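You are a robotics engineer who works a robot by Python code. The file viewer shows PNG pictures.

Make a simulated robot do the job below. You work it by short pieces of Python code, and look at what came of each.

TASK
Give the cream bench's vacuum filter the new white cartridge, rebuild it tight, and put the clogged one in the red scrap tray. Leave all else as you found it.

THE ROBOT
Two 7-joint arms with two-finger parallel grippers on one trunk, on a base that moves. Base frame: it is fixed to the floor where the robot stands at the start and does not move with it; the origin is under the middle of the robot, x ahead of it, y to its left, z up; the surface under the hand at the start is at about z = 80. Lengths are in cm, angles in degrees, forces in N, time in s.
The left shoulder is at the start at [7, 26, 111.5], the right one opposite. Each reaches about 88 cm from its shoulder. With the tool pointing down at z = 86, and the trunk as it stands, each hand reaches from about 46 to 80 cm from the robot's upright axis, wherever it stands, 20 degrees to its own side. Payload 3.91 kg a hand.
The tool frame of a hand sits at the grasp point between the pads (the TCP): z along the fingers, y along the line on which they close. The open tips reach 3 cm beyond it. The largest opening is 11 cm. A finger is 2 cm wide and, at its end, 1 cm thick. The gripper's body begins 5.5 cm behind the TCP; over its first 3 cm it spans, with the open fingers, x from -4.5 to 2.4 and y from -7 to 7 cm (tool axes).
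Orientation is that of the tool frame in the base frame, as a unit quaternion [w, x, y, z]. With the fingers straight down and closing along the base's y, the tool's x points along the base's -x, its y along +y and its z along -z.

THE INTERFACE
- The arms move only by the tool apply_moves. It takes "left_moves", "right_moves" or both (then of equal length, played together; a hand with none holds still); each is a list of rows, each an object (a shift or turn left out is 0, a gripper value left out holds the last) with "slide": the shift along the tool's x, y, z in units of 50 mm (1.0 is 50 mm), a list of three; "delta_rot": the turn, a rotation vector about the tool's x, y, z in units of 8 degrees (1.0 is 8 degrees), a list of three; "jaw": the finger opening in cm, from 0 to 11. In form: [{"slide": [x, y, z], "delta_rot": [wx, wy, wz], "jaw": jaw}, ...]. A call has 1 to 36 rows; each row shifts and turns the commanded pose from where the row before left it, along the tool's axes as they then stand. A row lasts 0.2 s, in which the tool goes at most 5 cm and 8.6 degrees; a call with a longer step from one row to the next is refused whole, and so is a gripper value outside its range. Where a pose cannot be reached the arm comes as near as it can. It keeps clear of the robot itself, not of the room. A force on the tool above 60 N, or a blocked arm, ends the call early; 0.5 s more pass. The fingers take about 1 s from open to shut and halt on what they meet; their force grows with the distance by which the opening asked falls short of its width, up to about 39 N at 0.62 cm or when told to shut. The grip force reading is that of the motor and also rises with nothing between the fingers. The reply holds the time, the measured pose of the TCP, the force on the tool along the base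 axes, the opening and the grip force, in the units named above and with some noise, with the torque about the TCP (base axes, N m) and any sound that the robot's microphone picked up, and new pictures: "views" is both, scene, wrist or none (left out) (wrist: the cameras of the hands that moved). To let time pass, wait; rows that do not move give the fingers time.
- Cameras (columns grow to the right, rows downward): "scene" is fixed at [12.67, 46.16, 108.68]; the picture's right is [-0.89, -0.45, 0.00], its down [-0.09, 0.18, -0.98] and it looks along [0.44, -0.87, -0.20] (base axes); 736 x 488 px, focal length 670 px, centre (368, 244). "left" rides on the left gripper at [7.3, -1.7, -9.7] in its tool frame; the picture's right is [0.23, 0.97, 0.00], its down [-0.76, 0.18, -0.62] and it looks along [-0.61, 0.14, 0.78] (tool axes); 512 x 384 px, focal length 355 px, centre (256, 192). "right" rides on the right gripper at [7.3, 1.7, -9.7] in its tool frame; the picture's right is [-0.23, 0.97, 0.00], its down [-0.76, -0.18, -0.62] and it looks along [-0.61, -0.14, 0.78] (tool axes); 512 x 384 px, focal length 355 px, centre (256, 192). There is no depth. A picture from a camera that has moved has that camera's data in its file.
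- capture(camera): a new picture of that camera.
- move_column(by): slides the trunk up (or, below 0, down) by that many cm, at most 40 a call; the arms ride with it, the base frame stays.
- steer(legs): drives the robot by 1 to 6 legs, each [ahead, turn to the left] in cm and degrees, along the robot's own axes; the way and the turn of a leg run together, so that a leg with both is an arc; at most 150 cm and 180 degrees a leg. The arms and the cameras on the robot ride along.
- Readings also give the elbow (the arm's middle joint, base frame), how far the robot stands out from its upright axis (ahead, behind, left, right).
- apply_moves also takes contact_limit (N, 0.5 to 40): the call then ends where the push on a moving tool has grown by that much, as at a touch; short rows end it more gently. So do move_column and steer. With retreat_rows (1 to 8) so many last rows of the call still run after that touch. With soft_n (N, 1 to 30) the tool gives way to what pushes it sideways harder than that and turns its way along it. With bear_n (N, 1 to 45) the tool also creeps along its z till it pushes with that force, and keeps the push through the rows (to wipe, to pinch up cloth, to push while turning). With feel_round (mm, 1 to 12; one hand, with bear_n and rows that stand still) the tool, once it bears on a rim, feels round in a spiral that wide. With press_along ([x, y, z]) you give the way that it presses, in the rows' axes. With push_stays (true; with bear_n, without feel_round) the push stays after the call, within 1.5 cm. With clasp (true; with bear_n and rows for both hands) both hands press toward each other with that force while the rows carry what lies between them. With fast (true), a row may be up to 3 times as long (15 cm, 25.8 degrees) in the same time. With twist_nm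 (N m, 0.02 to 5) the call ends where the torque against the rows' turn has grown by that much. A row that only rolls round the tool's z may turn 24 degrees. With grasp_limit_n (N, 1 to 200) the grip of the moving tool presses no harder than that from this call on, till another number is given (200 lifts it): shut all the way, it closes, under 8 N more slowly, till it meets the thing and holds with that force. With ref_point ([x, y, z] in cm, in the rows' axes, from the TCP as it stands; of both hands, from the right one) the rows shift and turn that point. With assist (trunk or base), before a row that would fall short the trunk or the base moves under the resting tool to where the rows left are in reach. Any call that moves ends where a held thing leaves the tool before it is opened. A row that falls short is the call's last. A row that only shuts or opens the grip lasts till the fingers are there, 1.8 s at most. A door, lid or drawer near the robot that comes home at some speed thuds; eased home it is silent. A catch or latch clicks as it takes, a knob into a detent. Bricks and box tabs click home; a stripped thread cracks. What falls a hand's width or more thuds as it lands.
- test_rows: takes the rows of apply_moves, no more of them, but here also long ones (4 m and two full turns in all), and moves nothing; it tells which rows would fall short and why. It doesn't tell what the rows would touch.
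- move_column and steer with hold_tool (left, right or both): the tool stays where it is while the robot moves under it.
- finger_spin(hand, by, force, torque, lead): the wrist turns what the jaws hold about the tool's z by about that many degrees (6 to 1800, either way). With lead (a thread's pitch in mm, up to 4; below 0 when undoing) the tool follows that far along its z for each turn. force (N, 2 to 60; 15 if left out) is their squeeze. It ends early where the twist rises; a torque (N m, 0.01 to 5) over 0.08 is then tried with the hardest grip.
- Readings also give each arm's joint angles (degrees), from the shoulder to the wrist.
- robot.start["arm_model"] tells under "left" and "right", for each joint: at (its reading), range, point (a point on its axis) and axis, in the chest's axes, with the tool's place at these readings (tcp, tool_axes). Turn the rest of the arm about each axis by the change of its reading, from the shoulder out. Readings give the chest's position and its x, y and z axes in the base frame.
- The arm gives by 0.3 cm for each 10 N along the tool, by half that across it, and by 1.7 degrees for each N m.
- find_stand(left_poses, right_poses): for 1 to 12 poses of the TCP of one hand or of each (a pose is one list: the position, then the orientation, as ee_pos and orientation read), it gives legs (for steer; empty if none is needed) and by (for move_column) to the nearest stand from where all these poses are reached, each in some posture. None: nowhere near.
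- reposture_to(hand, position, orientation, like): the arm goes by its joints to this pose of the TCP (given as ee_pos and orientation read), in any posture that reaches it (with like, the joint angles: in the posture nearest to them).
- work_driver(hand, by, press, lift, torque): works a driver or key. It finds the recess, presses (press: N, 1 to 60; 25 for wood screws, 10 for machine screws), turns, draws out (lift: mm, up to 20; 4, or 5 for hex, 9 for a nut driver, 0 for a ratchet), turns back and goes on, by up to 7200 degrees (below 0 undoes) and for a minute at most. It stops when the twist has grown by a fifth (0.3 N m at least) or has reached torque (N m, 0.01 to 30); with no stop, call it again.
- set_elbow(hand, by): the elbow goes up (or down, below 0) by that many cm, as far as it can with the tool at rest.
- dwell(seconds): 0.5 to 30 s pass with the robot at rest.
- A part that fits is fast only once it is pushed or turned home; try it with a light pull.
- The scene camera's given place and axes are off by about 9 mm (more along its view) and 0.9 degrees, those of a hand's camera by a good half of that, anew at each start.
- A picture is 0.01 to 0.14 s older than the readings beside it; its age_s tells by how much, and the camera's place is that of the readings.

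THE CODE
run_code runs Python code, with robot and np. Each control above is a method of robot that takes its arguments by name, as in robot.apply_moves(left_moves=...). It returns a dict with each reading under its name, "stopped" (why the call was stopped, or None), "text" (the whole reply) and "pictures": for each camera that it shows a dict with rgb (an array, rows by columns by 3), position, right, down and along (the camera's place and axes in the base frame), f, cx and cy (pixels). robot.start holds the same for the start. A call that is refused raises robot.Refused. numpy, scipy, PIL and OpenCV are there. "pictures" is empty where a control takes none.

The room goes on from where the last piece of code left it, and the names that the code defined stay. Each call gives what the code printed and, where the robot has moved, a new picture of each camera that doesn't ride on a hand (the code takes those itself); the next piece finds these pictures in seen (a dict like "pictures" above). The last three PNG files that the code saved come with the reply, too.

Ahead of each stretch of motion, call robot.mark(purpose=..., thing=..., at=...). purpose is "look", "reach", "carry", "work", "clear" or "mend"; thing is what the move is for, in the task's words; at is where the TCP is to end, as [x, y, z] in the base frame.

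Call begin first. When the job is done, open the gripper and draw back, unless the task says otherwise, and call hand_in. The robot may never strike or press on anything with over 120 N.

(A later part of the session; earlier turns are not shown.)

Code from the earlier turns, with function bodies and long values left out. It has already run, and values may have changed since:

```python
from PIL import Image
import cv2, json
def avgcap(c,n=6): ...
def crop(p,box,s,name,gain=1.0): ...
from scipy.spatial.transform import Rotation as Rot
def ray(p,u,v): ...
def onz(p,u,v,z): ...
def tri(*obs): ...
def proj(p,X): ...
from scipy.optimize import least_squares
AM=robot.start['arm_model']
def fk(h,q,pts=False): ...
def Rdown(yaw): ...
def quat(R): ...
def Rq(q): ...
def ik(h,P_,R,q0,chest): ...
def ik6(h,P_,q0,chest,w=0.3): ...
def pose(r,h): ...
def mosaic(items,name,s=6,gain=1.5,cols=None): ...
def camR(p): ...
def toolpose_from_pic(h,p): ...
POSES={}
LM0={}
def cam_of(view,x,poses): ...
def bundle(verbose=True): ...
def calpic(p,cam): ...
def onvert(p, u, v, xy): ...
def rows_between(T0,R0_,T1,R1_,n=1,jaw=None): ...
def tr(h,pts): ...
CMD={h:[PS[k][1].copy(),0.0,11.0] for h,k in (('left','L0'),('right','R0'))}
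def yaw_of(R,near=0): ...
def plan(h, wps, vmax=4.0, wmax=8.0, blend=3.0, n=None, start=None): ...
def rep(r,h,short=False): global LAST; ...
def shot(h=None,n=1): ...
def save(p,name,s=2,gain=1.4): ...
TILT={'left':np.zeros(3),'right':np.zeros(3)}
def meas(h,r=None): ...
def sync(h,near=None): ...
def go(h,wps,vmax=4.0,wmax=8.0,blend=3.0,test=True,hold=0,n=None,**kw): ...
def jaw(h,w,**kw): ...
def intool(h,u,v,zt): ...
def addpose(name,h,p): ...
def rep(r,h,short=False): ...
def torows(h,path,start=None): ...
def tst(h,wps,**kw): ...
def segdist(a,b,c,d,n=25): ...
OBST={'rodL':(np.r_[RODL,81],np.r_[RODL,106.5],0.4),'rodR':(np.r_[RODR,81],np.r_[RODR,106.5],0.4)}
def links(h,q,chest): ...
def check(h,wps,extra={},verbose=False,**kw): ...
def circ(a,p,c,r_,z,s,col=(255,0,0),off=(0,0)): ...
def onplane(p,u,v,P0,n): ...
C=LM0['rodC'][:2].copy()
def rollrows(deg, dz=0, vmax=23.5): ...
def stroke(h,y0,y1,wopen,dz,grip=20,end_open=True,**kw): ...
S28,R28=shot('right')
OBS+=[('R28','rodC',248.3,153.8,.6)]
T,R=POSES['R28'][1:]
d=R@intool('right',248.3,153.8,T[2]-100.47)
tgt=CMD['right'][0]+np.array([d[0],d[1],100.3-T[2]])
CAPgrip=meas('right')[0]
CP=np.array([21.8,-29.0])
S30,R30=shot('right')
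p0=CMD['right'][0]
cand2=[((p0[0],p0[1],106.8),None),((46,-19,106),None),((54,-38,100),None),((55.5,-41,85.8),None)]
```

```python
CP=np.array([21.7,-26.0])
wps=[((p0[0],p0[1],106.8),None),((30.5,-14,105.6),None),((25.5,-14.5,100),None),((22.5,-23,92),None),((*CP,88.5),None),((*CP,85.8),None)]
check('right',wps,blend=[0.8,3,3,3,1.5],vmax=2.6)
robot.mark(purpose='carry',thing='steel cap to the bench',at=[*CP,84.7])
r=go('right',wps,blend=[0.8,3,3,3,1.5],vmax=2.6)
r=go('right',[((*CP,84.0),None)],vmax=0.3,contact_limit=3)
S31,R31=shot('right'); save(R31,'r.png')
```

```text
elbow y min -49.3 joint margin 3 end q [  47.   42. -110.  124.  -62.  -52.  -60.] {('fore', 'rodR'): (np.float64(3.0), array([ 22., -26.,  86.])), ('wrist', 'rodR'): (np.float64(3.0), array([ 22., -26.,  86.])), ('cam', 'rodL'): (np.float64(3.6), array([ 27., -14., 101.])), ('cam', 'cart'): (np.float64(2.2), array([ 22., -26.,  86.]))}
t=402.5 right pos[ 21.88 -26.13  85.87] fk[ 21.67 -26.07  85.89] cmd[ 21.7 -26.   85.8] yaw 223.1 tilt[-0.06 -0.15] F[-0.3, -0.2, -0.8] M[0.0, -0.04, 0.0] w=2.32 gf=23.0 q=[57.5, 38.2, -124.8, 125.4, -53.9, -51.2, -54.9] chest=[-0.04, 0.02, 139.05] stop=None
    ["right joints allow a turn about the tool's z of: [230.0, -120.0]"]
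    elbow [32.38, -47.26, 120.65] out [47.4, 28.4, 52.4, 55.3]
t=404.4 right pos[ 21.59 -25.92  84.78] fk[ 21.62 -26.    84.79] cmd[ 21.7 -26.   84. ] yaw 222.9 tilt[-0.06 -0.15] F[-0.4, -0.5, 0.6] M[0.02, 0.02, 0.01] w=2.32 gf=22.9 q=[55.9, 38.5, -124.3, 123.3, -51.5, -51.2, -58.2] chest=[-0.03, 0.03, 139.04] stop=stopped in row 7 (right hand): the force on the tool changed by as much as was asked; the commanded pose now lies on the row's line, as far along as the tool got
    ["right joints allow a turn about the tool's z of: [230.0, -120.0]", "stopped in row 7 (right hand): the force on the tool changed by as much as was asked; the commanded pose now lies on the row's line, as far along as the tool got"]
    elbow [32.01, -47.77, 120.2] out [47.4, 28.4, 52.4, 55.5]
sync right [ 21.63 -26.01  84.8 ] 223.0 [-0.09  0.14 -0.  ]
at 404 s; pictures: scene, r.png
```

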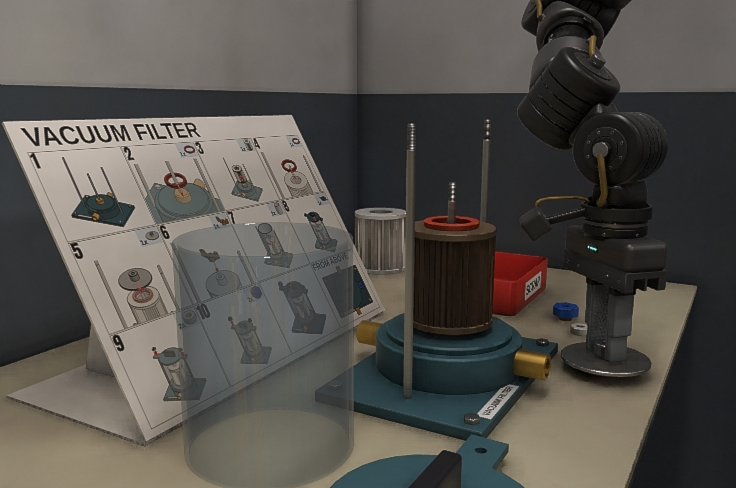

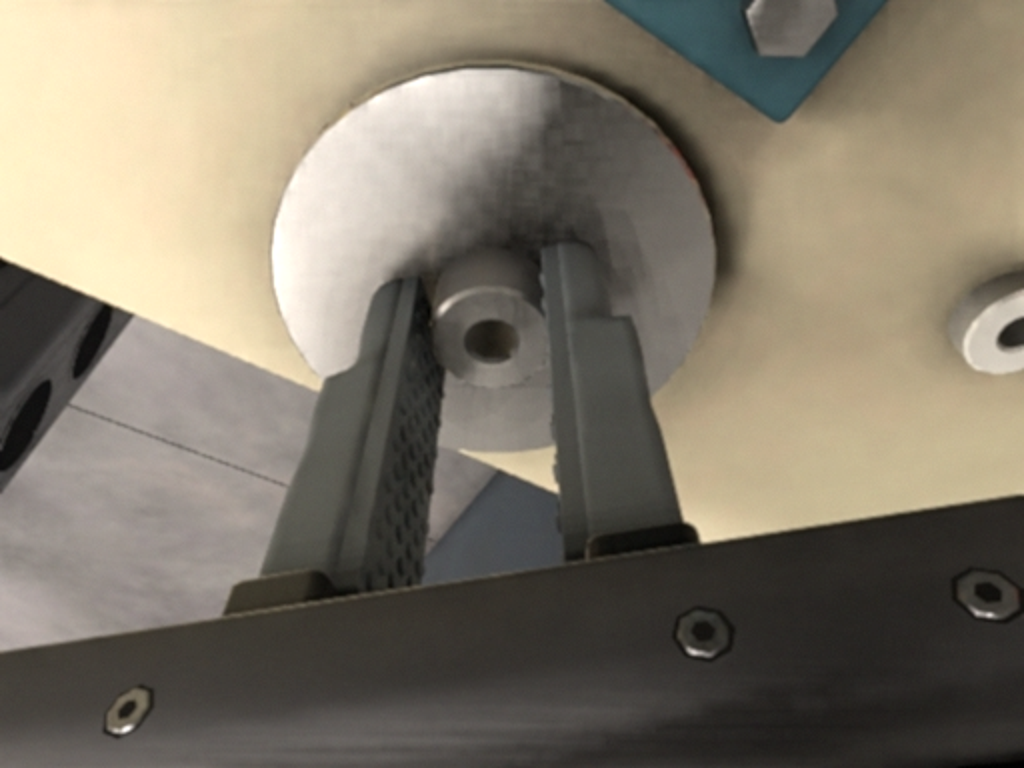

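```python
CPpose=CMD['right'][0].copy()
robot.mark(purpose='clear',thing='steel cap',at=[*CP,89])
jaw('right',3.6)
wps=[((*CPpose[:2],89),None),((22.5,-22.5,93),None,5),((25,-14.5,101),None,8),((30.5,-14,106),None,10.8),((*C,106),223,10.8),((*C,101),223,10.8)]
check('right',wps,blend=[1.5,3,3,3,2],vmax=2.8)
robot.mark(purpose='reach',thing='clogged cartridge',at=[*C,96.2])
r=go('right',wps,blend=[1.5,3,3,3,2],vmax=2.8,hold=1)
S32,R32=shot('right'); addpose('R32','right',R32); save(R32,'r.png')
def overlay(p,cam,circs,name,s=3,box=None,gain=1.3):
    pc=calpic(p,cam) if cam else p; box=box or (0,0,p['rgb'].shape[1],p['rgb'].shape[0])
    a=np.clip(p['rgb'][box[1]:box[3],box[0]:box[2]]*float(gain),0,255).astype(np.uint8); a=cv2.resize(a,None,fx=s,fy=s,interpolation=cv2.INTER_CUBIC)
    for c,r_,z,col in circs: circ(a,pc,c,r_,z,s,col,box[:2])
    Image.fromarray(a).save(name)
overlay(S32,'scene',[(C,4.4,96.1,(0,255,0)),(C,2.8,96.7,(0,255,255)),(C,4.4,86.1,(0,255,0)),(C,6.4,85.5,(255,255,0))],'s.png',s=5,box=(370,130,540,380),gain=1.6)
overlay(R32,'right',[(C,4.4,96.1,(0,255,0)),(C,2.8,96.7,(0,255,255)),(C,0.3,100.47,(255,255,0))],'r.png',s=4,box=(100,0,400,280))
```

```text
t=405.2 right pos[ 21.6  -25.91  84.77] fk[ 21.62 -25.96  84.8 ] cmd[ 21.63 -26.01  84.8 ] yaw 222.9 tilt[-0.06 -0.15] F[-0.7, -0.1, -1.5] M[0.01, 0.01, -0.02] w=3.63 gf=0.1 q=[55.9, 38.5, -124.3, 123.3, -51.4, -51.2, -58.3] chest=[-0.05, 0.04, 139.05] stop=None
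    ['left_mean force: [0.24, 0.14, 0.19]', 'right_mean force: [0.1, -0.1, 0.33]', "right joints allow a turn about the tool's z of: [230.0, -120.0]"]
    elbow [32.01, -47.77, 120.2] out [47.4, 28.4, 52.4, 55.5]
elbow y min -49.2 joint margin 0 end q [  91.   21. -121.  128.  -64.  -18.  -30.] {('fore', 'rodR'): (np.float64(3.0), array([ 22., -26.,  86.])), ('wrist', 'rodR'): (np.float64(3.0), array([ 22., -26.,  86.])), ('body', 'rodL'): (np.float64(4.4), array([ 36., -17., 101.])), ('body', 'rodR'): (np.float64(2.7), array([ 36., -17., 101.])), ('cam', 'rodL'): (np.float64(4.4), array([ 26., -15., 102.])), ('cam', 'cart'): (np.float64(2.2), array([ 22., -26.,  86.]))}
t=408.9 right pos[ 36.26 -17.04 101.  ] fk[ 36.07 -16.87 100.99] cmd[ 36.17 -17.02 101.  ] yaw 223.2 tilt[ 0.02 -0.36] F[-0.4, -0.5, 0.1] M[0.01, 0.02, 0.0] w=10.84 gf=0.0 q=[94.5, 17.6, -127.3, 128.0, -58.2, -17.5, -29.3] chest=[-0.05, 0.03, 139.08] stop=None
    ["right joints allow a turn about the tool's z of: [200.0, -140.0]"]
    elbow [43.69, -35.03, 139.94] out [50.8, 28.4, 52.4, 42.8]
at 409 s; pictures: scene, s.png, r.png
```

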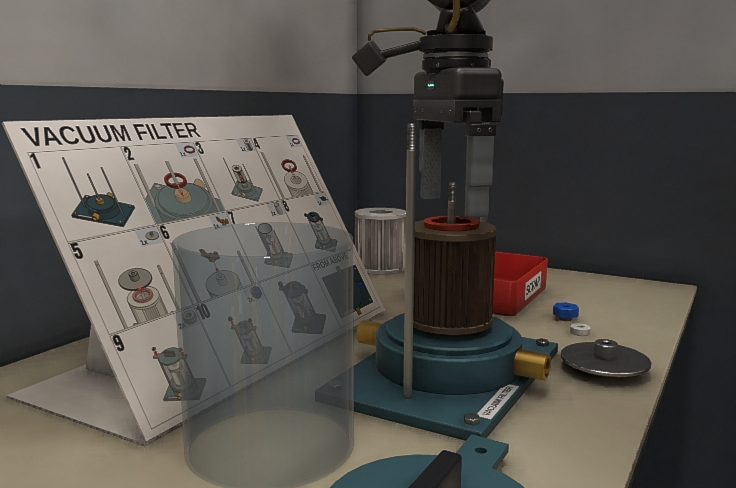

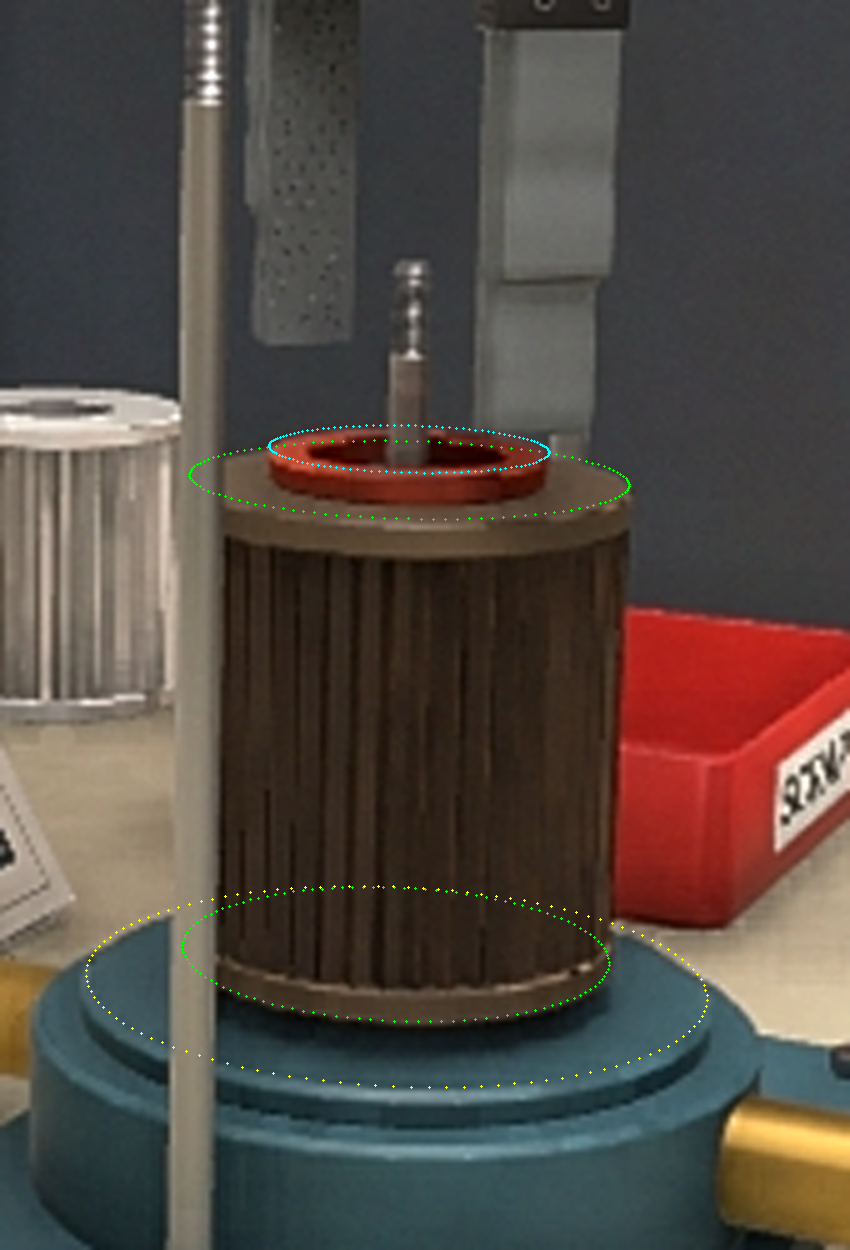

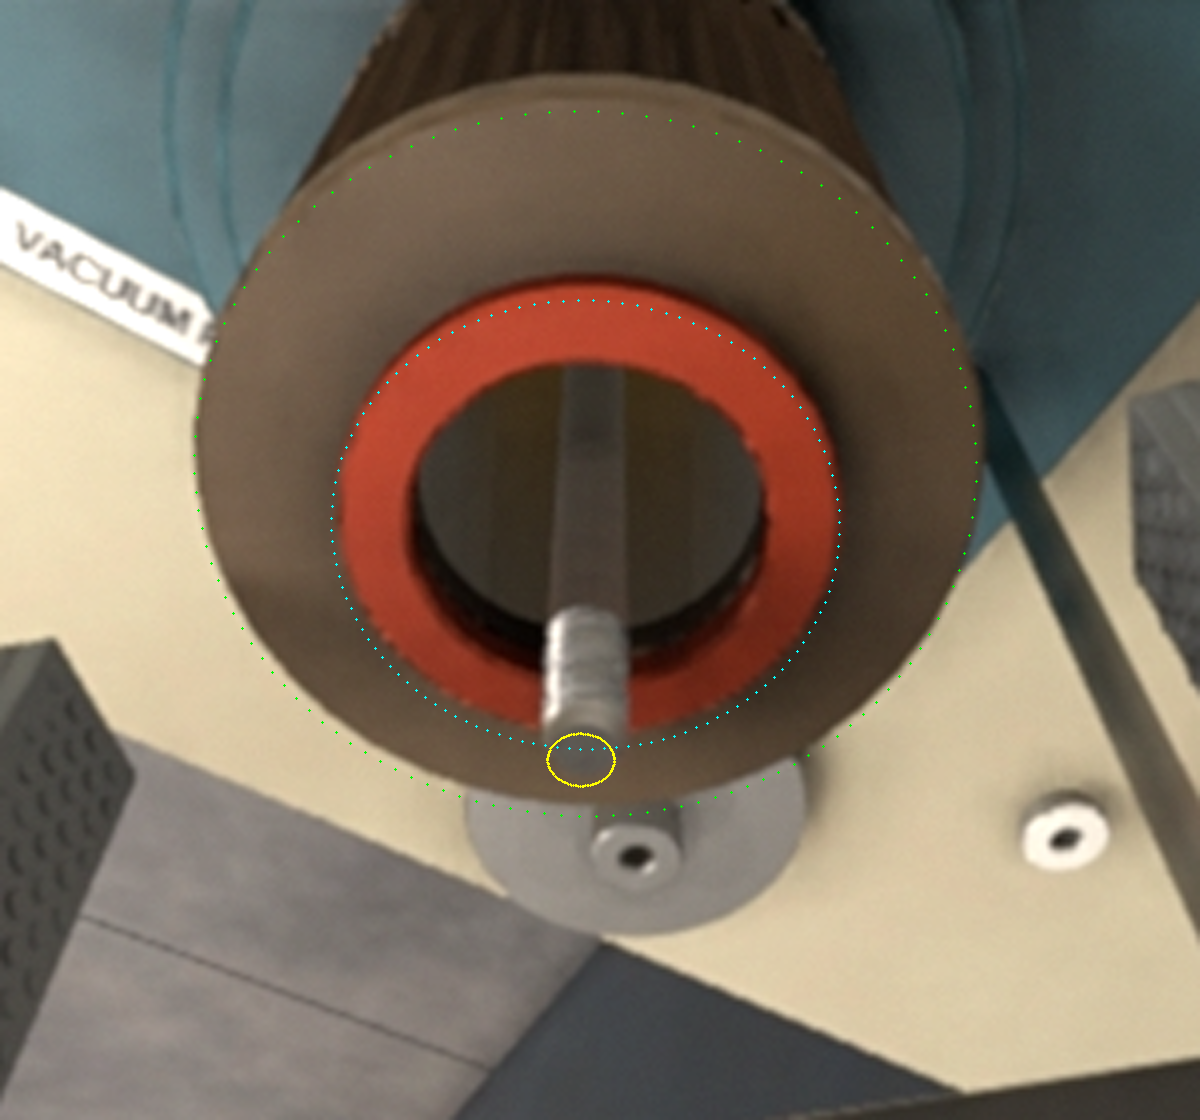

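```python
T,R=POSES['R32'][1:]; d=R@intool('right',100+583/4,748/4,T[2]-100.47); print(T,d)
tgt=CMD['right'][0]+np.array([d[0]*0.7,d[1]*0.7,96.1-T[2]])
r=go('right',[(tgt,223,9.9)],vmax=1.5,contact_limit=5)
r=jaw('right',0,grasp_limit_n=18)
OLDgrip=meas('right')[0]; print(OLDgrip); S33,R33=shot('right')
OP=np.array([56.2,-42.5])
robot.mark(purpose='carry',thing='clogged cartridge: lift out',at=[*OP,90.1])
r=go('right',[(tgt+[0,0,5],None)],vmax=0.8,contact_limit=12,hold=2)
S34,R34=shot('right'); save(R34,'r.png'); crop(S34,(370,150,540,380),5,'s.png',1.7)
```

```text
[ 36.17 -16.95 101.01] [ 0.   -0.03 -0.54]
t=411.5 right pos[ 36.25 -16.81  96.19] fk[ 36.1  -16.86  95.98] cmd[ 36.18 -17.04  96.09] yaw 223.2 tilt[-0.02 -0.26] F[0.0, -0.3, 0.0] M[-0.01, -0.02, 0.01] w=9.94 gf=0.0 q=[85.8, 18.8, -125.9, 121.7, -59.3, -22.0, -35.1] chest=[0.02, 0.03, 138.91] stop=None
    ["right joints allow a turn about the tool's z of: [210.0, -140.0]"]
    elbow [43.42, -35.8, 134.62] out [50.7, 28.4, 52.4, 43.2]
t=412.6 right pos[ 36.21 -16.85  96.05] fk[ 36.18 -16.82  95.96] cmd[ 36.18 -17.04  96.09] yaw 223.2 tilt[-0.13 -0.3 ] F[-0.6, -0.4, 0.7] M[0.01, 0.06, -0.02] w=8.65 gf=15.9 q=[85.8, 18.8, -125.9, 121.5, -59.2, -21.9, -35.4] chest=[0.01, 0.05, 138.92] stop=None
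    ['left_mean force: [-0.11, 0.07, 0.19]', 'right_mean force: [0.03, 0.04, 0.0]', "right joints allow a turn about the tool's z of: [210.0, -140.0]"]
    elbow [43.42, -35.8, 134.62] out [50.7, 28.4, 52.4, 43.2]
[ 36.16 -16.91  96.03]
t=415.4 right pos[ 36.22 -16.86 101.01] fk[ 36.19 -16.78 100.93] cmd[ 36.18 -17.04 101.09] yaw 223.2 tilt[-0.13 -0.3 ] F[0.4, -0.6, -1.7] M[0.04, 0.0, -0.02] w=8.65 gf=15.7 q=[92.1, 19.2, -123.1, 127.9, -62.6, -17.5, -29.5] chest=[0.03, 0.05, 138.92] stop=None
    ['left_mean force: [-0.22, -0.27, 0.15]', 'right_mean force: [-0.02, -0.44, -1.23]', "right joints allow a turn about the tool's z of: [200.0, -140.0]"]
    elbow [43.84, -35.86, 138.79] out [50.7, 28.4, 52.4, 43.7]
at 415 s; pictures: scene, r.png, s.png
```

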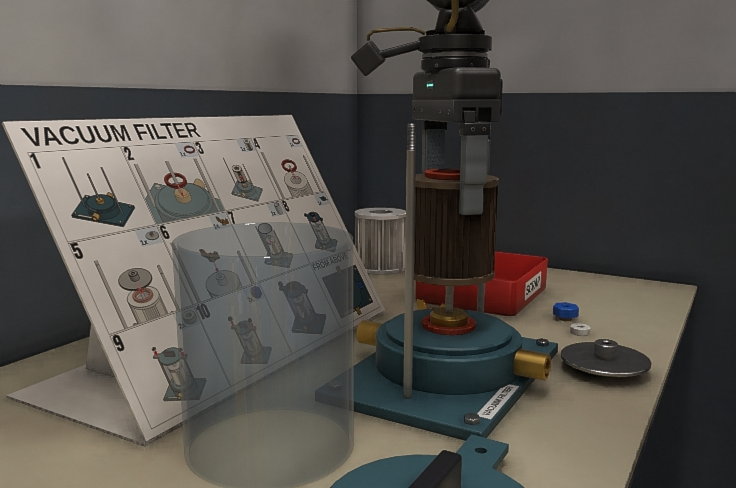

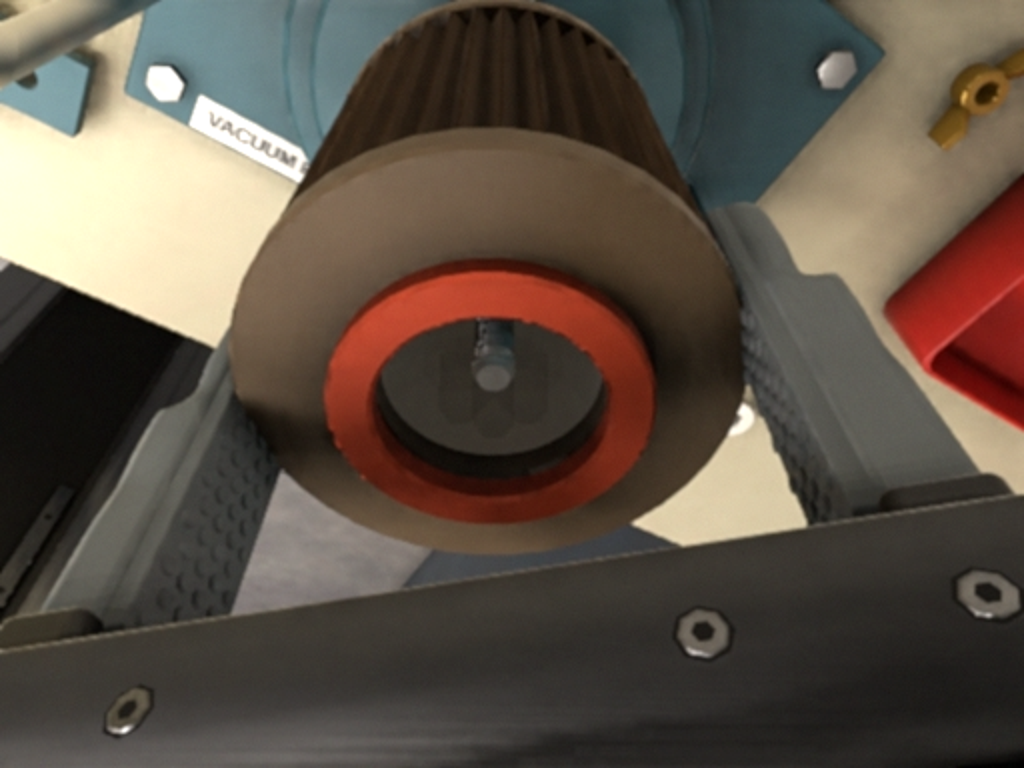

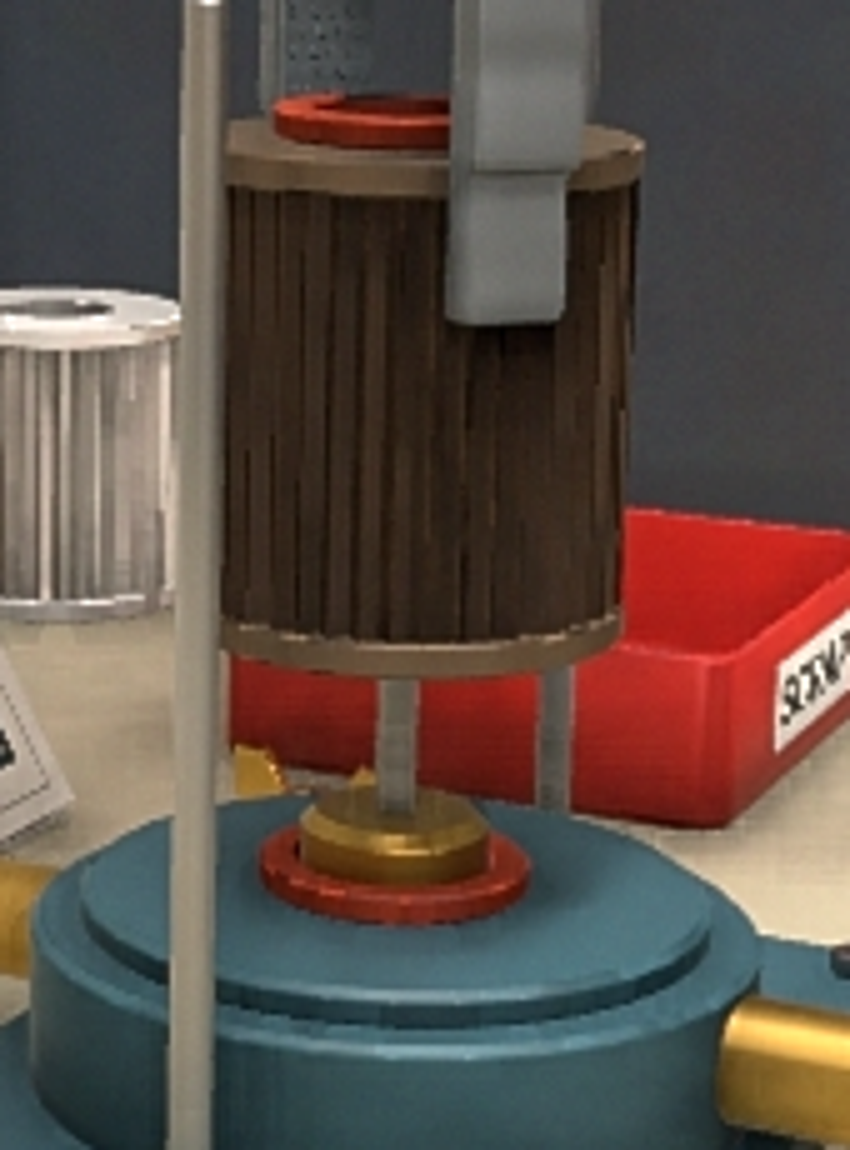

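```python
OLDcmd=tgt.copy(); p0=CMD['right'][0]; OBST.pop('cart')
wps=[((p0[0],p0[1],113.0),None),((47,-21.5,112.5),218),((55,-40,106),202),((*OP,97),200),((*OP,91.2),200)]
check('right',wps,blend=[1.5,5,5,3],vmax=2.4)
robot.mark(purpose='carry',thing='clogged cartridge with the upper seal, to the bench beside the tray',at=[*OP,90.1])
r=go('right',wps,blend=[1.5,5,5,3],vmax=2.4)
r=go('right',[((*OP,89.3),None)],vmax=0.3,contact_limit=3)
S35,R35=shot('right'); save(R35,'r.png')
```

```text
elbow y min -50.5 joint margin 6 end q [  73.   40. -105.   62.  -61.    0.  -86.] {('body', 'rodL'): (np.float64(4.7), array([ 36., -17., 102.])), ('body', 'rodR'): (np.float64(3.1), array([ 36., -17., 102.]))}
t=421.2 right pos[ 56.34 -42.38  91.09] fk[ 56.26 -42.38  91.14] cmd[ 56.2 -42.5  91.2] yaw 200.1 tilt[-0.21 -0.15] F[0.0, 0.0, -1.8] M[0.0, -0.01, 0.0] w=8.65 gf=16.1 q=[79.7, 37.1, -123.3, 64.6, -50.7, 8.1, -77.3] chest=[0.06, -0.03, 139.37] stop=None
    ["right joints allow a turn about the tool's z of: [280.0, -100.0]"]
    elbow [37.6, -46.91, 132.17] out [66.3, 28.4, 52.5, 54.6]
t=423.2 right pos[ 56.31 -42.56  90.08] fk[ 56.26 -42.51  90.03] cmd[ 56.2 -42.5  89.3] yaw 200.1 tilt[-0.21 -0.15] F[-0.5, -0.4, -1.7] M[0.01, 0.01, -0.01] w=8.65 gf=15.8 q=[78.3, 36.4, -123.4, 62.7, -49.7, 8.5, -77.9] chest=[0.09, -0.08, 139.36] stop=stopped in row 8 (right hand): the force on the tool changed by as much as was asked; the commanded pose now lies on the row's line, as far along as the tool got
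    ["right joints allow a turn about the tool's z of: [280.0, -100.0]", "stopped in row 8 (right hand): the force on the tool changed by as much as was asked; the commanded pose now lies on the row's line, as far along as the tool got"]
    elbow [38.26, -46.49, 131.09] out [66.3, 28.4, 52.4, 54.3]
sync right [ 56.29 -42.55  90.1 ] 200.1 [-0.17  0.19  0.  ]
at 423 s; pictures: scene, r.png
```

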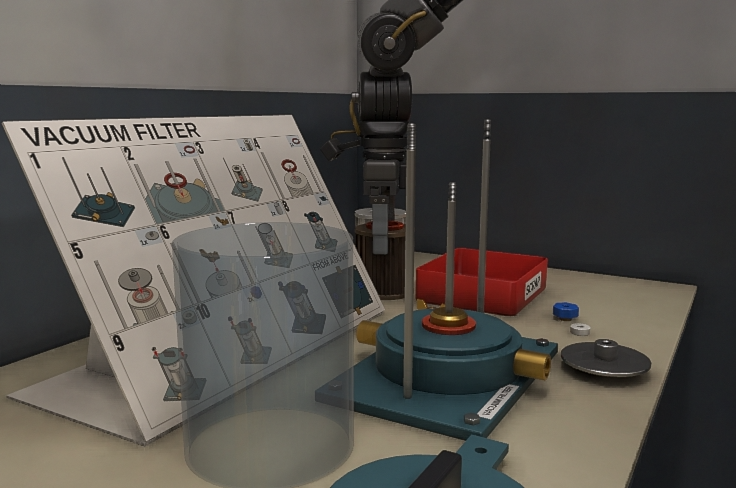

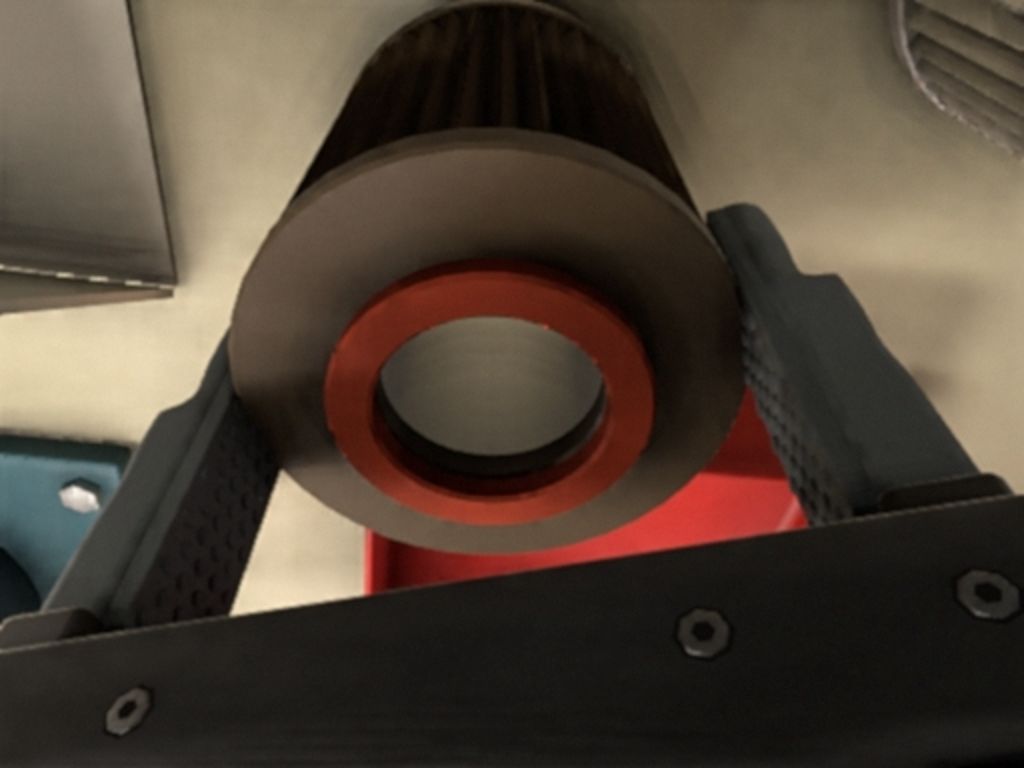

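```python
OPpose=CMD['right'][0].copy()
robot.mark(purpose='clear',thing='clogged cartridge',at=[*OP,96])
jaw('right',10.6)
NC=LM0['newtop'][:2].copy(); print(LM0['newtop'])
for cz in (139.4,135,131,127,123,119):
    print(cz,[(lambda t:(np.round(t[0]).astype(int).tolist(),round(t[1],2),round(t[4][1])))(ik6('right',np.array(P_),np.array(LAST['right_joint angles']),np.array([0,0,cz]))) for P_ in [(*NC,90),(*NC,102)]])
print(tst('right',[((*OP,96),None),((*NC,96),200),((*NC,90),200)]))
print(tst('right',[((*OP,96),None),((*NC,96),200)]))
```

```text
t=423.8 right pos[ 56.23 -42.45  89.99] fk[ 56.36 -42.41  90.11] cmd[ 56.29 -42.55  90.1 ] yaw 200.1 tilt[-0.21 -0.15] F[-0.5, -0.6, -0.5] M[0.02, 0.01, 0.02] w=10.57 gf=0.1 q=[78.3, 36.3, -123.3, 62.6, -49.7, 8.4, -77.8] chest=[0.04, -0.03, 139.37] stop=None
    ['left_mean force: [0.33, 0.1, -0.16]', 'right_mean force: [-0.07, -0.28, -0.67]', "right joints allow a turn about the tool's z of: [280.0, -100.0]"]
    elbow [37.97, -46.48, 130.84] out [66.3, 28.4, 52.5, 54.2]
[ 63.52 -55.7   89.94]
139.4 [([69, 25, -147, 13, -33, 49], np.float64(2.47), -41), ([83, 27, -147, 20, -51, 51], np.float64(0.16), -42)]
135 [([74, 26, -147, 15, -40, 50], np.float64(1.35), -41), ([89, 29, -145, 24, -58, 48], np.float64(0.03), -43)]
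131 [([78, 26, -147, 17, -46, 51], np.float64(0.61), -41), ([94, 29, -145, 27, -63, 48], np.float64(0.03), -43)]
127 [([83, 27, -147, 20, -52, 51], np.float64(0.13), -42), ([99, 29, -147, 28, -67, 49], np.float64(0.03), -43)]
123 [([89, 29, -145, 24, -58, 48], np.float64(0.03), -43), ([102, 29, -147, 27, -73, 50], np.float64(0.36), -43)]
119 [([94, 29, -145, 27, -63, 48], np.float64(0.03), -43), ([106, 29, -147, 27, -78, 49], np.float64(0.9), -43)]
right hand would fall short: row 4, 5 (row 4: joint 3 at its end (1 is at the shoulder); short by 2.5 cm and 0.0 degrees; the last pose is in reach with the trunk moved by -5.0 cm; with assist the robot looks for a place from which the rows are in reach)
right hand would fall short: row 3 (row 3: joint 3 at its end (1 is at the shoulder); short by 1.4 cm and 0.0 degrees; another posture of the arm reaches the last pose; with assist the robot looks for a place from which the rows are in reach)
at 424 s; pictures: scene
```

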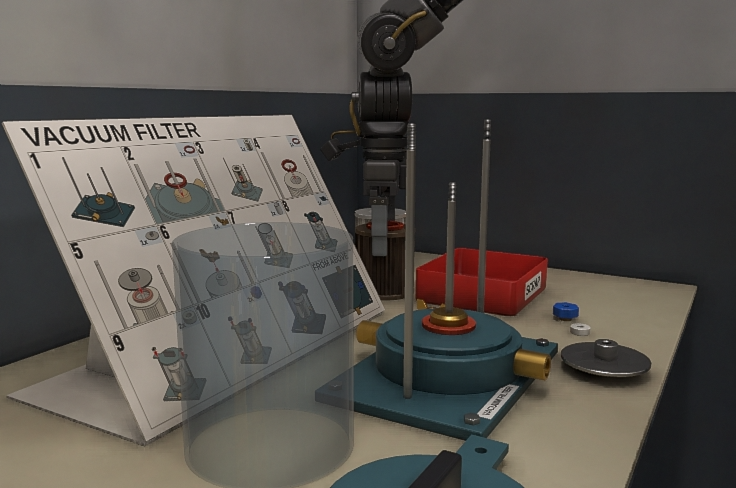

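```python
for h in CMD:
    if len(CMD[h])==3: CMD[h].append(0.0)
def Rtool(yaw,pitch=0): return Rdown(yaw)@Rot.from_euler('y',pitch,degrees=True).as_matrix()
def plan(h,wps,vmax=4.0,wmax=8.0,blend=3.0,n=None,start=None):
    c=start or CMD[h]; W=[np.r_[c[0],c[1],c[2],c[3]]]
    for w in wps:
        w=list(w)+[None]*(4-len(w))
        W.append(np.r_[np.array(w[0],float),[W[-1][3+k] if w[1+k] is None else w[1+k] for k in range(3)]])
    W=np.array(W); pts=[W[0]]
    for i in range(1,len(W)-1):
        a,b,c_=W[i-1],W[i],W[i+1]; la=np.linalg.norm((b-a)[:3])+1e-9; lb=np.linalg.norm((c_-b)[:3])+1e-9
        bl=blend[i-1] if hasattr(blend,'__len__') else blend
        p0=b+(a-b)*min(0.5,bl/la); p2=b+(c_-b)*min(0.5,bl/lb)
        for t in np.linspace(0,1,12): pts.append((1-t)**2*p0+2*t*(1-t)*b+t*t*p2)
    pts.append(W[-1]); pts=np.array(pts); d=np.diff(pts,axis=0)
    ds=np.maximum(np.linalg.norm(d[:,:3],axis=1)/vmax,np.hypot(d[:,3],d[:,5])/wmax)+1e-9; s=np.r_[0,np.cumsum(ds)]; S=s[-1]
    N=n or int(np.ceil(S+ (2 if S>2 else 1 if S>0.3 else 0)))
    v=np.ones(N)
    if N>=5: v[[0,-1]]=0.33; v[[1,-2]]=0.67
    elif N>=3: v[[0,-1]]=0.5
    u=np.cumsum(v)/v.sum()*S
    return np.array([np.interp(u,s,pts[:,k]) for k in range(6)]).T
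def torows(h,path,start=None):
    c=start or CMD[h]; Tp=np.array(c[0]);jp=c[2]; Rp=Rot.from_rotvec(TILT[h]).as_matrix()@Rtool(c[1],c[3]); rows=[]; m=min(len(path),6); jf=path[-1,4]
    for i,w in enumerate(path):
        R=Rot.from_rotvec(TILT[h]*max(0,1-(i+1)/m)).as_matrix()@Rtool(w[3],w[5])
        row={'slide':[float(x) for x in Rp.T@(w[:3]-Tp)/5],'delta_rot':[float(x) for x in np.degrees(Rot.from_matrix(Rp.T@R).as_rotvec())/8]}
        j=w[4]
        if abs(j-jf)<0.5 and abs(j-c[2])>1e-6: j=jf
        if abs(j-jp)>=0.5 or (j==jf and abs(j-jp)>1e-6): row['jaw']=float(np.clip(j,0,11)); jp=j
        rows.append(row);Tp=w[:3];Rp=R
    return rows
def go(h,wps,vmax=4.0,wmax=8.0,blend=3.0,test=True,hold=0,n=None,**kw):
    path=plan(h,wps,vmax,wmax,blend,n)
    if hold: path=np.vstack([path]+[path[-1:]]*hold)
    rows=torows(h,path)
    if len(rows)>36: raise Exception(f'too many rows {len(rows)}')
    if test:
        t=robot.test_rows(**{h+'_moves':rows})['text']
        if 'short' in t: print('NOT MOVED:',t); raise Exception('unreachable')
    r=robot.apply_moves(**{h+'_moves':rows},**kw)
    CMD[h]=[path[-1,:3].copy(),path[-1,3],path[-1,4],path[-1,5]]; TILT[h]=np.zeros(3)
    rep(r,h)
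    if r['stopped']: sync(h)
    return r
def sync(h,near=None):
    T,R=meas(h); y=yaw_of(R,CMD[h][1] if near is None else near); CMD[h][0]=T; CMD[h][1]=y
    t=Rot.from_matrix(R@Rtool(y,CMD[h][3]).T).as_rotvec(); TILT[h]=t if np.degrees(np.linalg.norm(t))>0.35 else np.zeros(3)
    print('sync',h,T,round(y,1),np.degrees(t))
def ikR(h,P_,Rt,q0,chest,w=0.3):
    m=AM[h]; lo,hi=np.array(m['range']).T; mid=(lo+hi)/2; half=(hi-lo)/2
    def f(q):
        p,r=fk(h,q); return np.r_[(p+chest-P_),Rot.from_matrix(r@Rt.T).as_rotvec()*30,w*((q-mid)/half)[:6]**4]
    s=least_squares(f,np.clip(q0,lo+.1,hi-.1),bounds=(lo,hi),max_nfev=40)
    return s.x,np.linalg.norm(f(s.x)[:6]),np.min(np.minimum(s.x-lo,hi-s.x))
def check(h,wps,extra={},verbose=False,start=None,q=None,chest=None,**kw):
    path=plan(h,wps,start=start,**kw); q=np.array(LAST[h+'_joint angles'],float) if q is None else q; chest=np.array(LAST['chest position']) if chest is None else chest; ob=dict(OBST,**extra); worst={}; ey=0; mgm=99; em=0
    for w in path:
        q,e,mg=ikR(h,w[:3],Rtool(w[3],w[5]),q,chest); L=links(h,q,chest)
        ey=min(ey,L['elbow'][0][1]); mgm=min(mgm,mg); em=max(em,e)
        for ln,(a,b,r_) in L.items():
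            for on,(c,d,r2) in ob.items():
                dd=segdist(a,b,c,d)-r_-r2
                if dd<worst.get((ln,on),(99,))[0]: worst[(ln,on)]=(round(float(dd),1),np.round(w[:3]).tolist())
        if verbose: print(np.round(w[:4]),np.round(q),round(e,2))
    print('elbow y min',round(ey,1),'joint margin',round(mgm),'err',round(em,2),'end q',np.round(q),{k:v for k,v in worst.items() if v[0]<5})
    return q
for pit in (10,13,16):
    wps=[((*OP,96),None),((61,-51,97.5),165,10.8,pit),((*NC,96),155,10.8,pit),((*NC,90),155)]
    wps2=wps+[((*NC,94),None),((56,-52,104),None),((47,-24,113),135),((*C,113),130),((*C,96),130)]
    print(pit); check('right',wps,blend=2); check('right',wps2,blend=2); print(tst('right',wps2))
```

```text
10
elbow y min -51.0 joint margin 8 err 0.03 end q [  69.   27. -139.   18.  -33.   35.  -41.] {}
elbow y min -55.8 joint margin 4 err 0.02 end q [  85.   10. -129.  122.  -68.  -28.   71.] {('neck', 'rodL'): (3.6, [36.0, -17.0, 96.0]), ('body', 'rodL'): (0.7, [36.0, -17.0, 97.0]), ('cam', 'rodR'): (1.9, [36.0, -17.0, 96.0])}
every row is in reach
13
elbow y min -51.9 joint margin 19 err 0.02 end q [  69.   30. -121.   21.  -42.   22.  -54.] {}
elbow y min -56.4 joint margin 4 err 0.01 end q [  86.    6. -131.  123.  -69.  -28.   76.] {('wrist', 'rodL'): (4.6, [36.0, -17.0, 96.0]), ('neck', 'rodL'): (3.2, [36.0, -17.0, 96.0]), ('body', 'rodL'): (0.3, [36.0, -17.0, 97.0]), ('cam', 'rodR'): (2.1, [36.0, -17.0, 96.0])}
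every row is in reach
16
elbow y min -52.9 joint margin 22 err 0.01 end q [ 66.  35. -99.  25. -47.   5. -68.] {}
elbow y min -57.0 joint margin 4 err 0.01 end q [  87.    3. -133.  122.  -70.  -29.   81.] {('wrist', 'rodL'): (4.2, [36.0, -17.0, 96.0]), ('neck', 'rodL'): (2.8, [36.0, -17.0, 96.0]), ('body', 'rodL'): (-0.1, [36.0, -17.0, 97.0]), ('cam', 'rodR'): (2.5, [36.0, -17.0, 96.0])}
every row is in reach
at 424 s; pictures: scene
```

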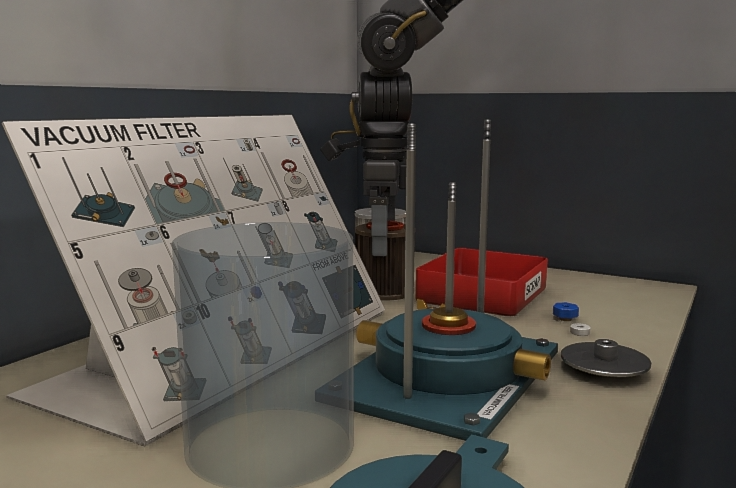

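```python
PIT=11
wps=[((*OPpose[:2],95.5),None),((60.5,-50.5,97.5),168,11,PIT),((*NC,96.5),155,11,PIT),((*NC,94.5),155)]
robot.mark(purpose='reach',thing='new white cartridge',at=[*NC,90])
r=go('right',wps,blend=[2,3,1],vmax=2.5,hold=1)
S36,R36=shot('right'); addpose('R36','right',R36); save(R36,'r0.png')
overlay(R36,'right',[(NC,4.4,90,(0,255,0)),(NC,2.0,90,(0,255,255))],'r.png',s=4,box=(100,0,400,280),gain=1)
```

```text
t=426.7 right pos[ 63.58 -55.39  94.53] fk[ 63.53 -55.33  94.44] cmd[ 63.52 -55.7   94.5 ] yaw 154.9 tilt[ 9.72 -4.61] F[-0.4, -0.2, 0.0] M[-0.01, -0.01, 0.0] w=10.95 gf=0.1 q=[75.5, 35.2, -116.8, 31.3, -49.8, 16.4, -56.9] chest=[0.02, -0.04, 139.37] stop=None
    ["right joints allow a turn about the tool's z of: [250.0, -140.0]"]
    elbow [38.07, -45.75, 129.93] out [70.0, 28.4, 52.5, 62.2]
at 427 s; pictures: scene, r0.png, r.png
```

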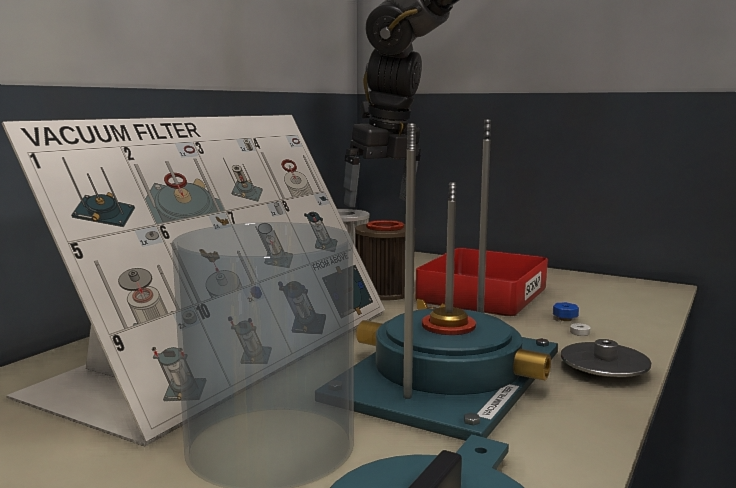

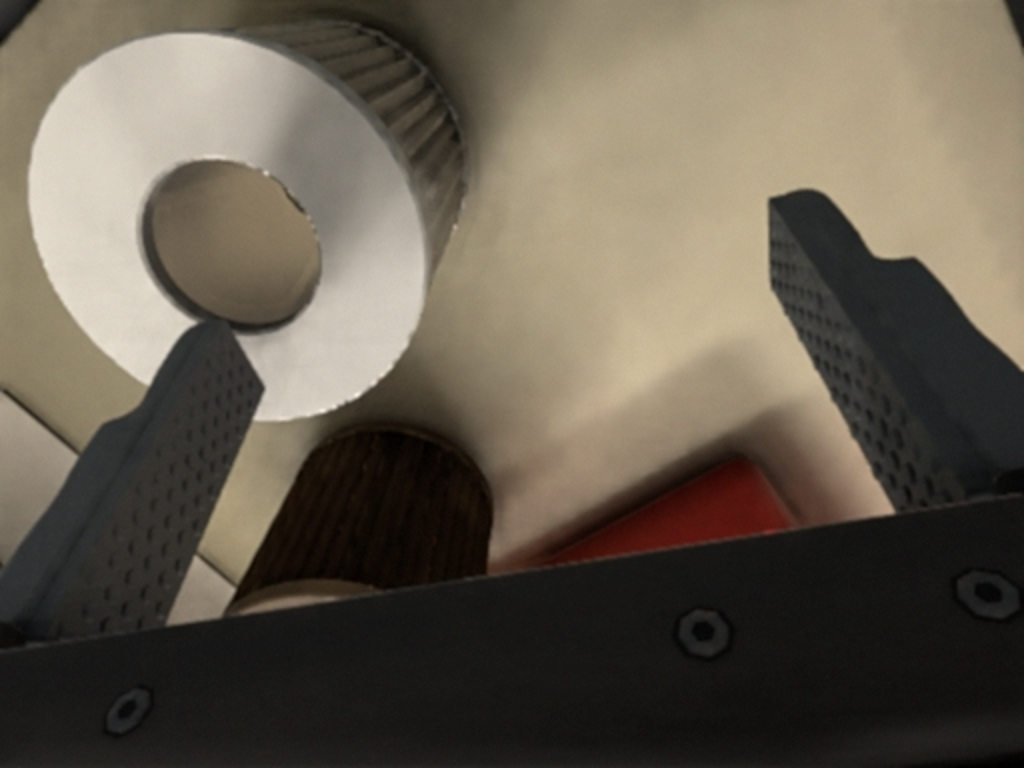

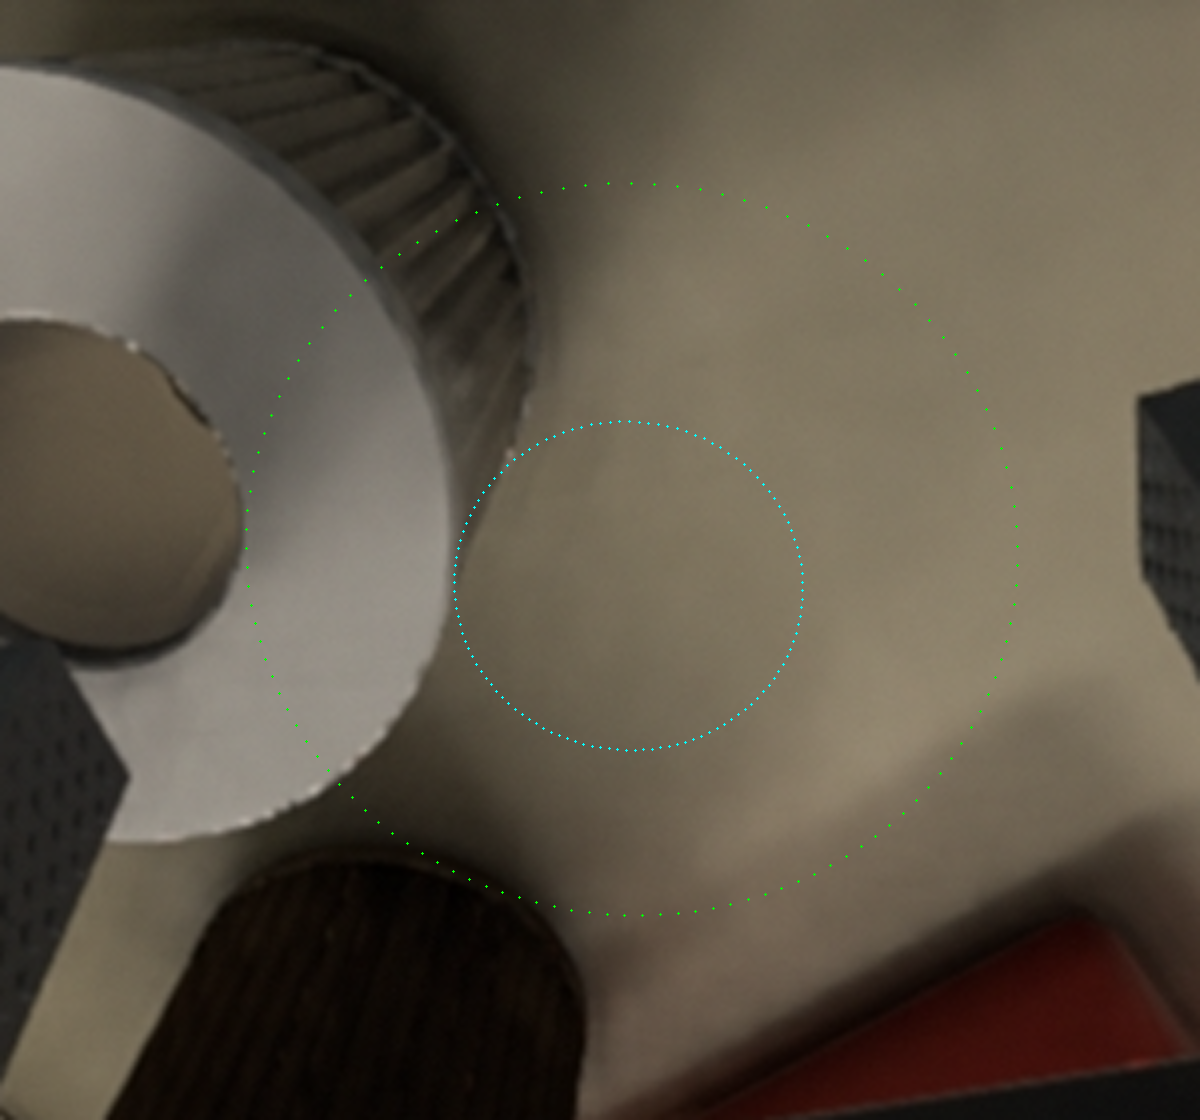

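```python
print(LAST['text'])
def fitcirc(p,pix,z,r0=None):
    X=np.array([onz(p,u,v,z)[:2] for u,v in pix]); c0=X.mean(0)
    s=least_squares(lambda a:np.linalg.norm(X-a[:2],axis=1)-a[2],np.r_[c0,3]); return s.x,np.abs(s.fun).max()
def edgefit(p,c,r_,z,sign=1,span=6,ang=None,iters=3,chan=None):
    # refine a circle on plane z by radial edge search; sign=+1: brighter inside
    g=p['rgb'].astype(np.float32); g=g.mean(2) if chan is None else chan(g)
    from scipy.ndimage import map_coordinates
    c=np.array(c,float); A=np.radians(np.arange(0,360,5) if ang is None else ang)
    for it in range(iters):
        rr=r_+np.linspace(-1,1,81)*span/10/(it+1); X=[]
        for a in A:
            P3=np.c_[c[0]+rr*np.cos(a),c[1]+rr*np.sin(a),np.full(len(rr),z)]; uv=proj(p,P3)
            if uv.min()<1 or uv[:,0].max()>g.shape[1]-2 or uv[:,1].max()>g.shape[0]-2: continue
            v=map_coordinates(g,[uv[:,1]-0.5,uv[:,0]-0.5],order=3,prefilter=False); dv=-sign*np.gradient(v); k=np.argmax(dv)
            if 2<k<78 and (v[max(0,k-15)]-v[min(80,k+15)])*sign>6: X.append(P3[k,:2])
        X=np.array(X); s=least_squares(lambda a:np.linalg.norm(X-a[:2],axis=1)-a[2],np.r_[c,r_],loss='cauchy',f_scale=0.03); c=s.x[:2]; r_=s.x[2]
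    return s.x,len(X),np.median(np.abs(s.fun))
R36c=calpic(R36,'right')
print(fitcirc(R36c,[(14.5,95),(90,15.5),(175,60),(213,140),(190,191),(140,210),(40,163)],90))
print(fitcirc(R36c,[(70,112),(105,79),(150,103),(160,130),(127,167)],90))
Sc36=calpic(S36,'scene'); print('old expected',proj(Sc36,[*OPpose[:2],90.6]),'new expected',proj(Sc36,[*NC,90]))
mosaic([(S35,(372,230),50),(S36,(372,230),50)],'m.png',s=8,gain=1.6)
```

```text
clock: 426.7
left_ee_pos: [41.8, 25.03, 139.01]
left_orientation: [0.002, 0.718, 0.696, 0.001]
left_wrist_force: [0.1, -0.5, -1.1]
left_moment: [-0.02, -0.02, -0.02]
left_grip_width: 2.33
left_gripper_force: 14.2
left_joint angles: [148.6, 33.7, -120.1, 119.9, -71.7, 43.4, 78.5]
left_elbow: [25.51, 44.79, 166.47]
right_ee_pos: [63.58, -55.39, 94.53]
right_orientation: [0.021, 0.972, -0.216, 0.092]
right_wrist_force: [-0.4, -0.2, 0.0]
right_moment: [-0.01, -0.01, 0.0]
right_grip_width: 10.95
right_gripper_force: 0.1
right_joint angles: [75.5, 35.2, -116.8, 31.3, -49.8, 16.4, -56.9]
right_elbow: [38.07, -45.75, 129.93]
right joints allow a turn about the tool's z of: [250.0, -140.0]
trunk travel left (down, up): [-90.4, 3.6]
robot x, y, heading: [-0.0, -0.01, 0.0]
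stands out: [70.0, 28.4, 52.5, 62.2]
chest position: [0.02, -0.04, 139.37]
chest axes: [[1.0, 0.0, -0.0001], [0.0, 1.0, 0.0001], [0.0001, -0.0001, 1.0]]
(array([ 68.29, -51.2 ,   4.44]), np.float64(0.18640010052951084))
(array([ 68.32, -51.29,   2.04]), np.float64(0.009543762753915885))
old expected [384.69 223.37] new expected [380.88 211.41]
at 427 s; pictures: m.png
```

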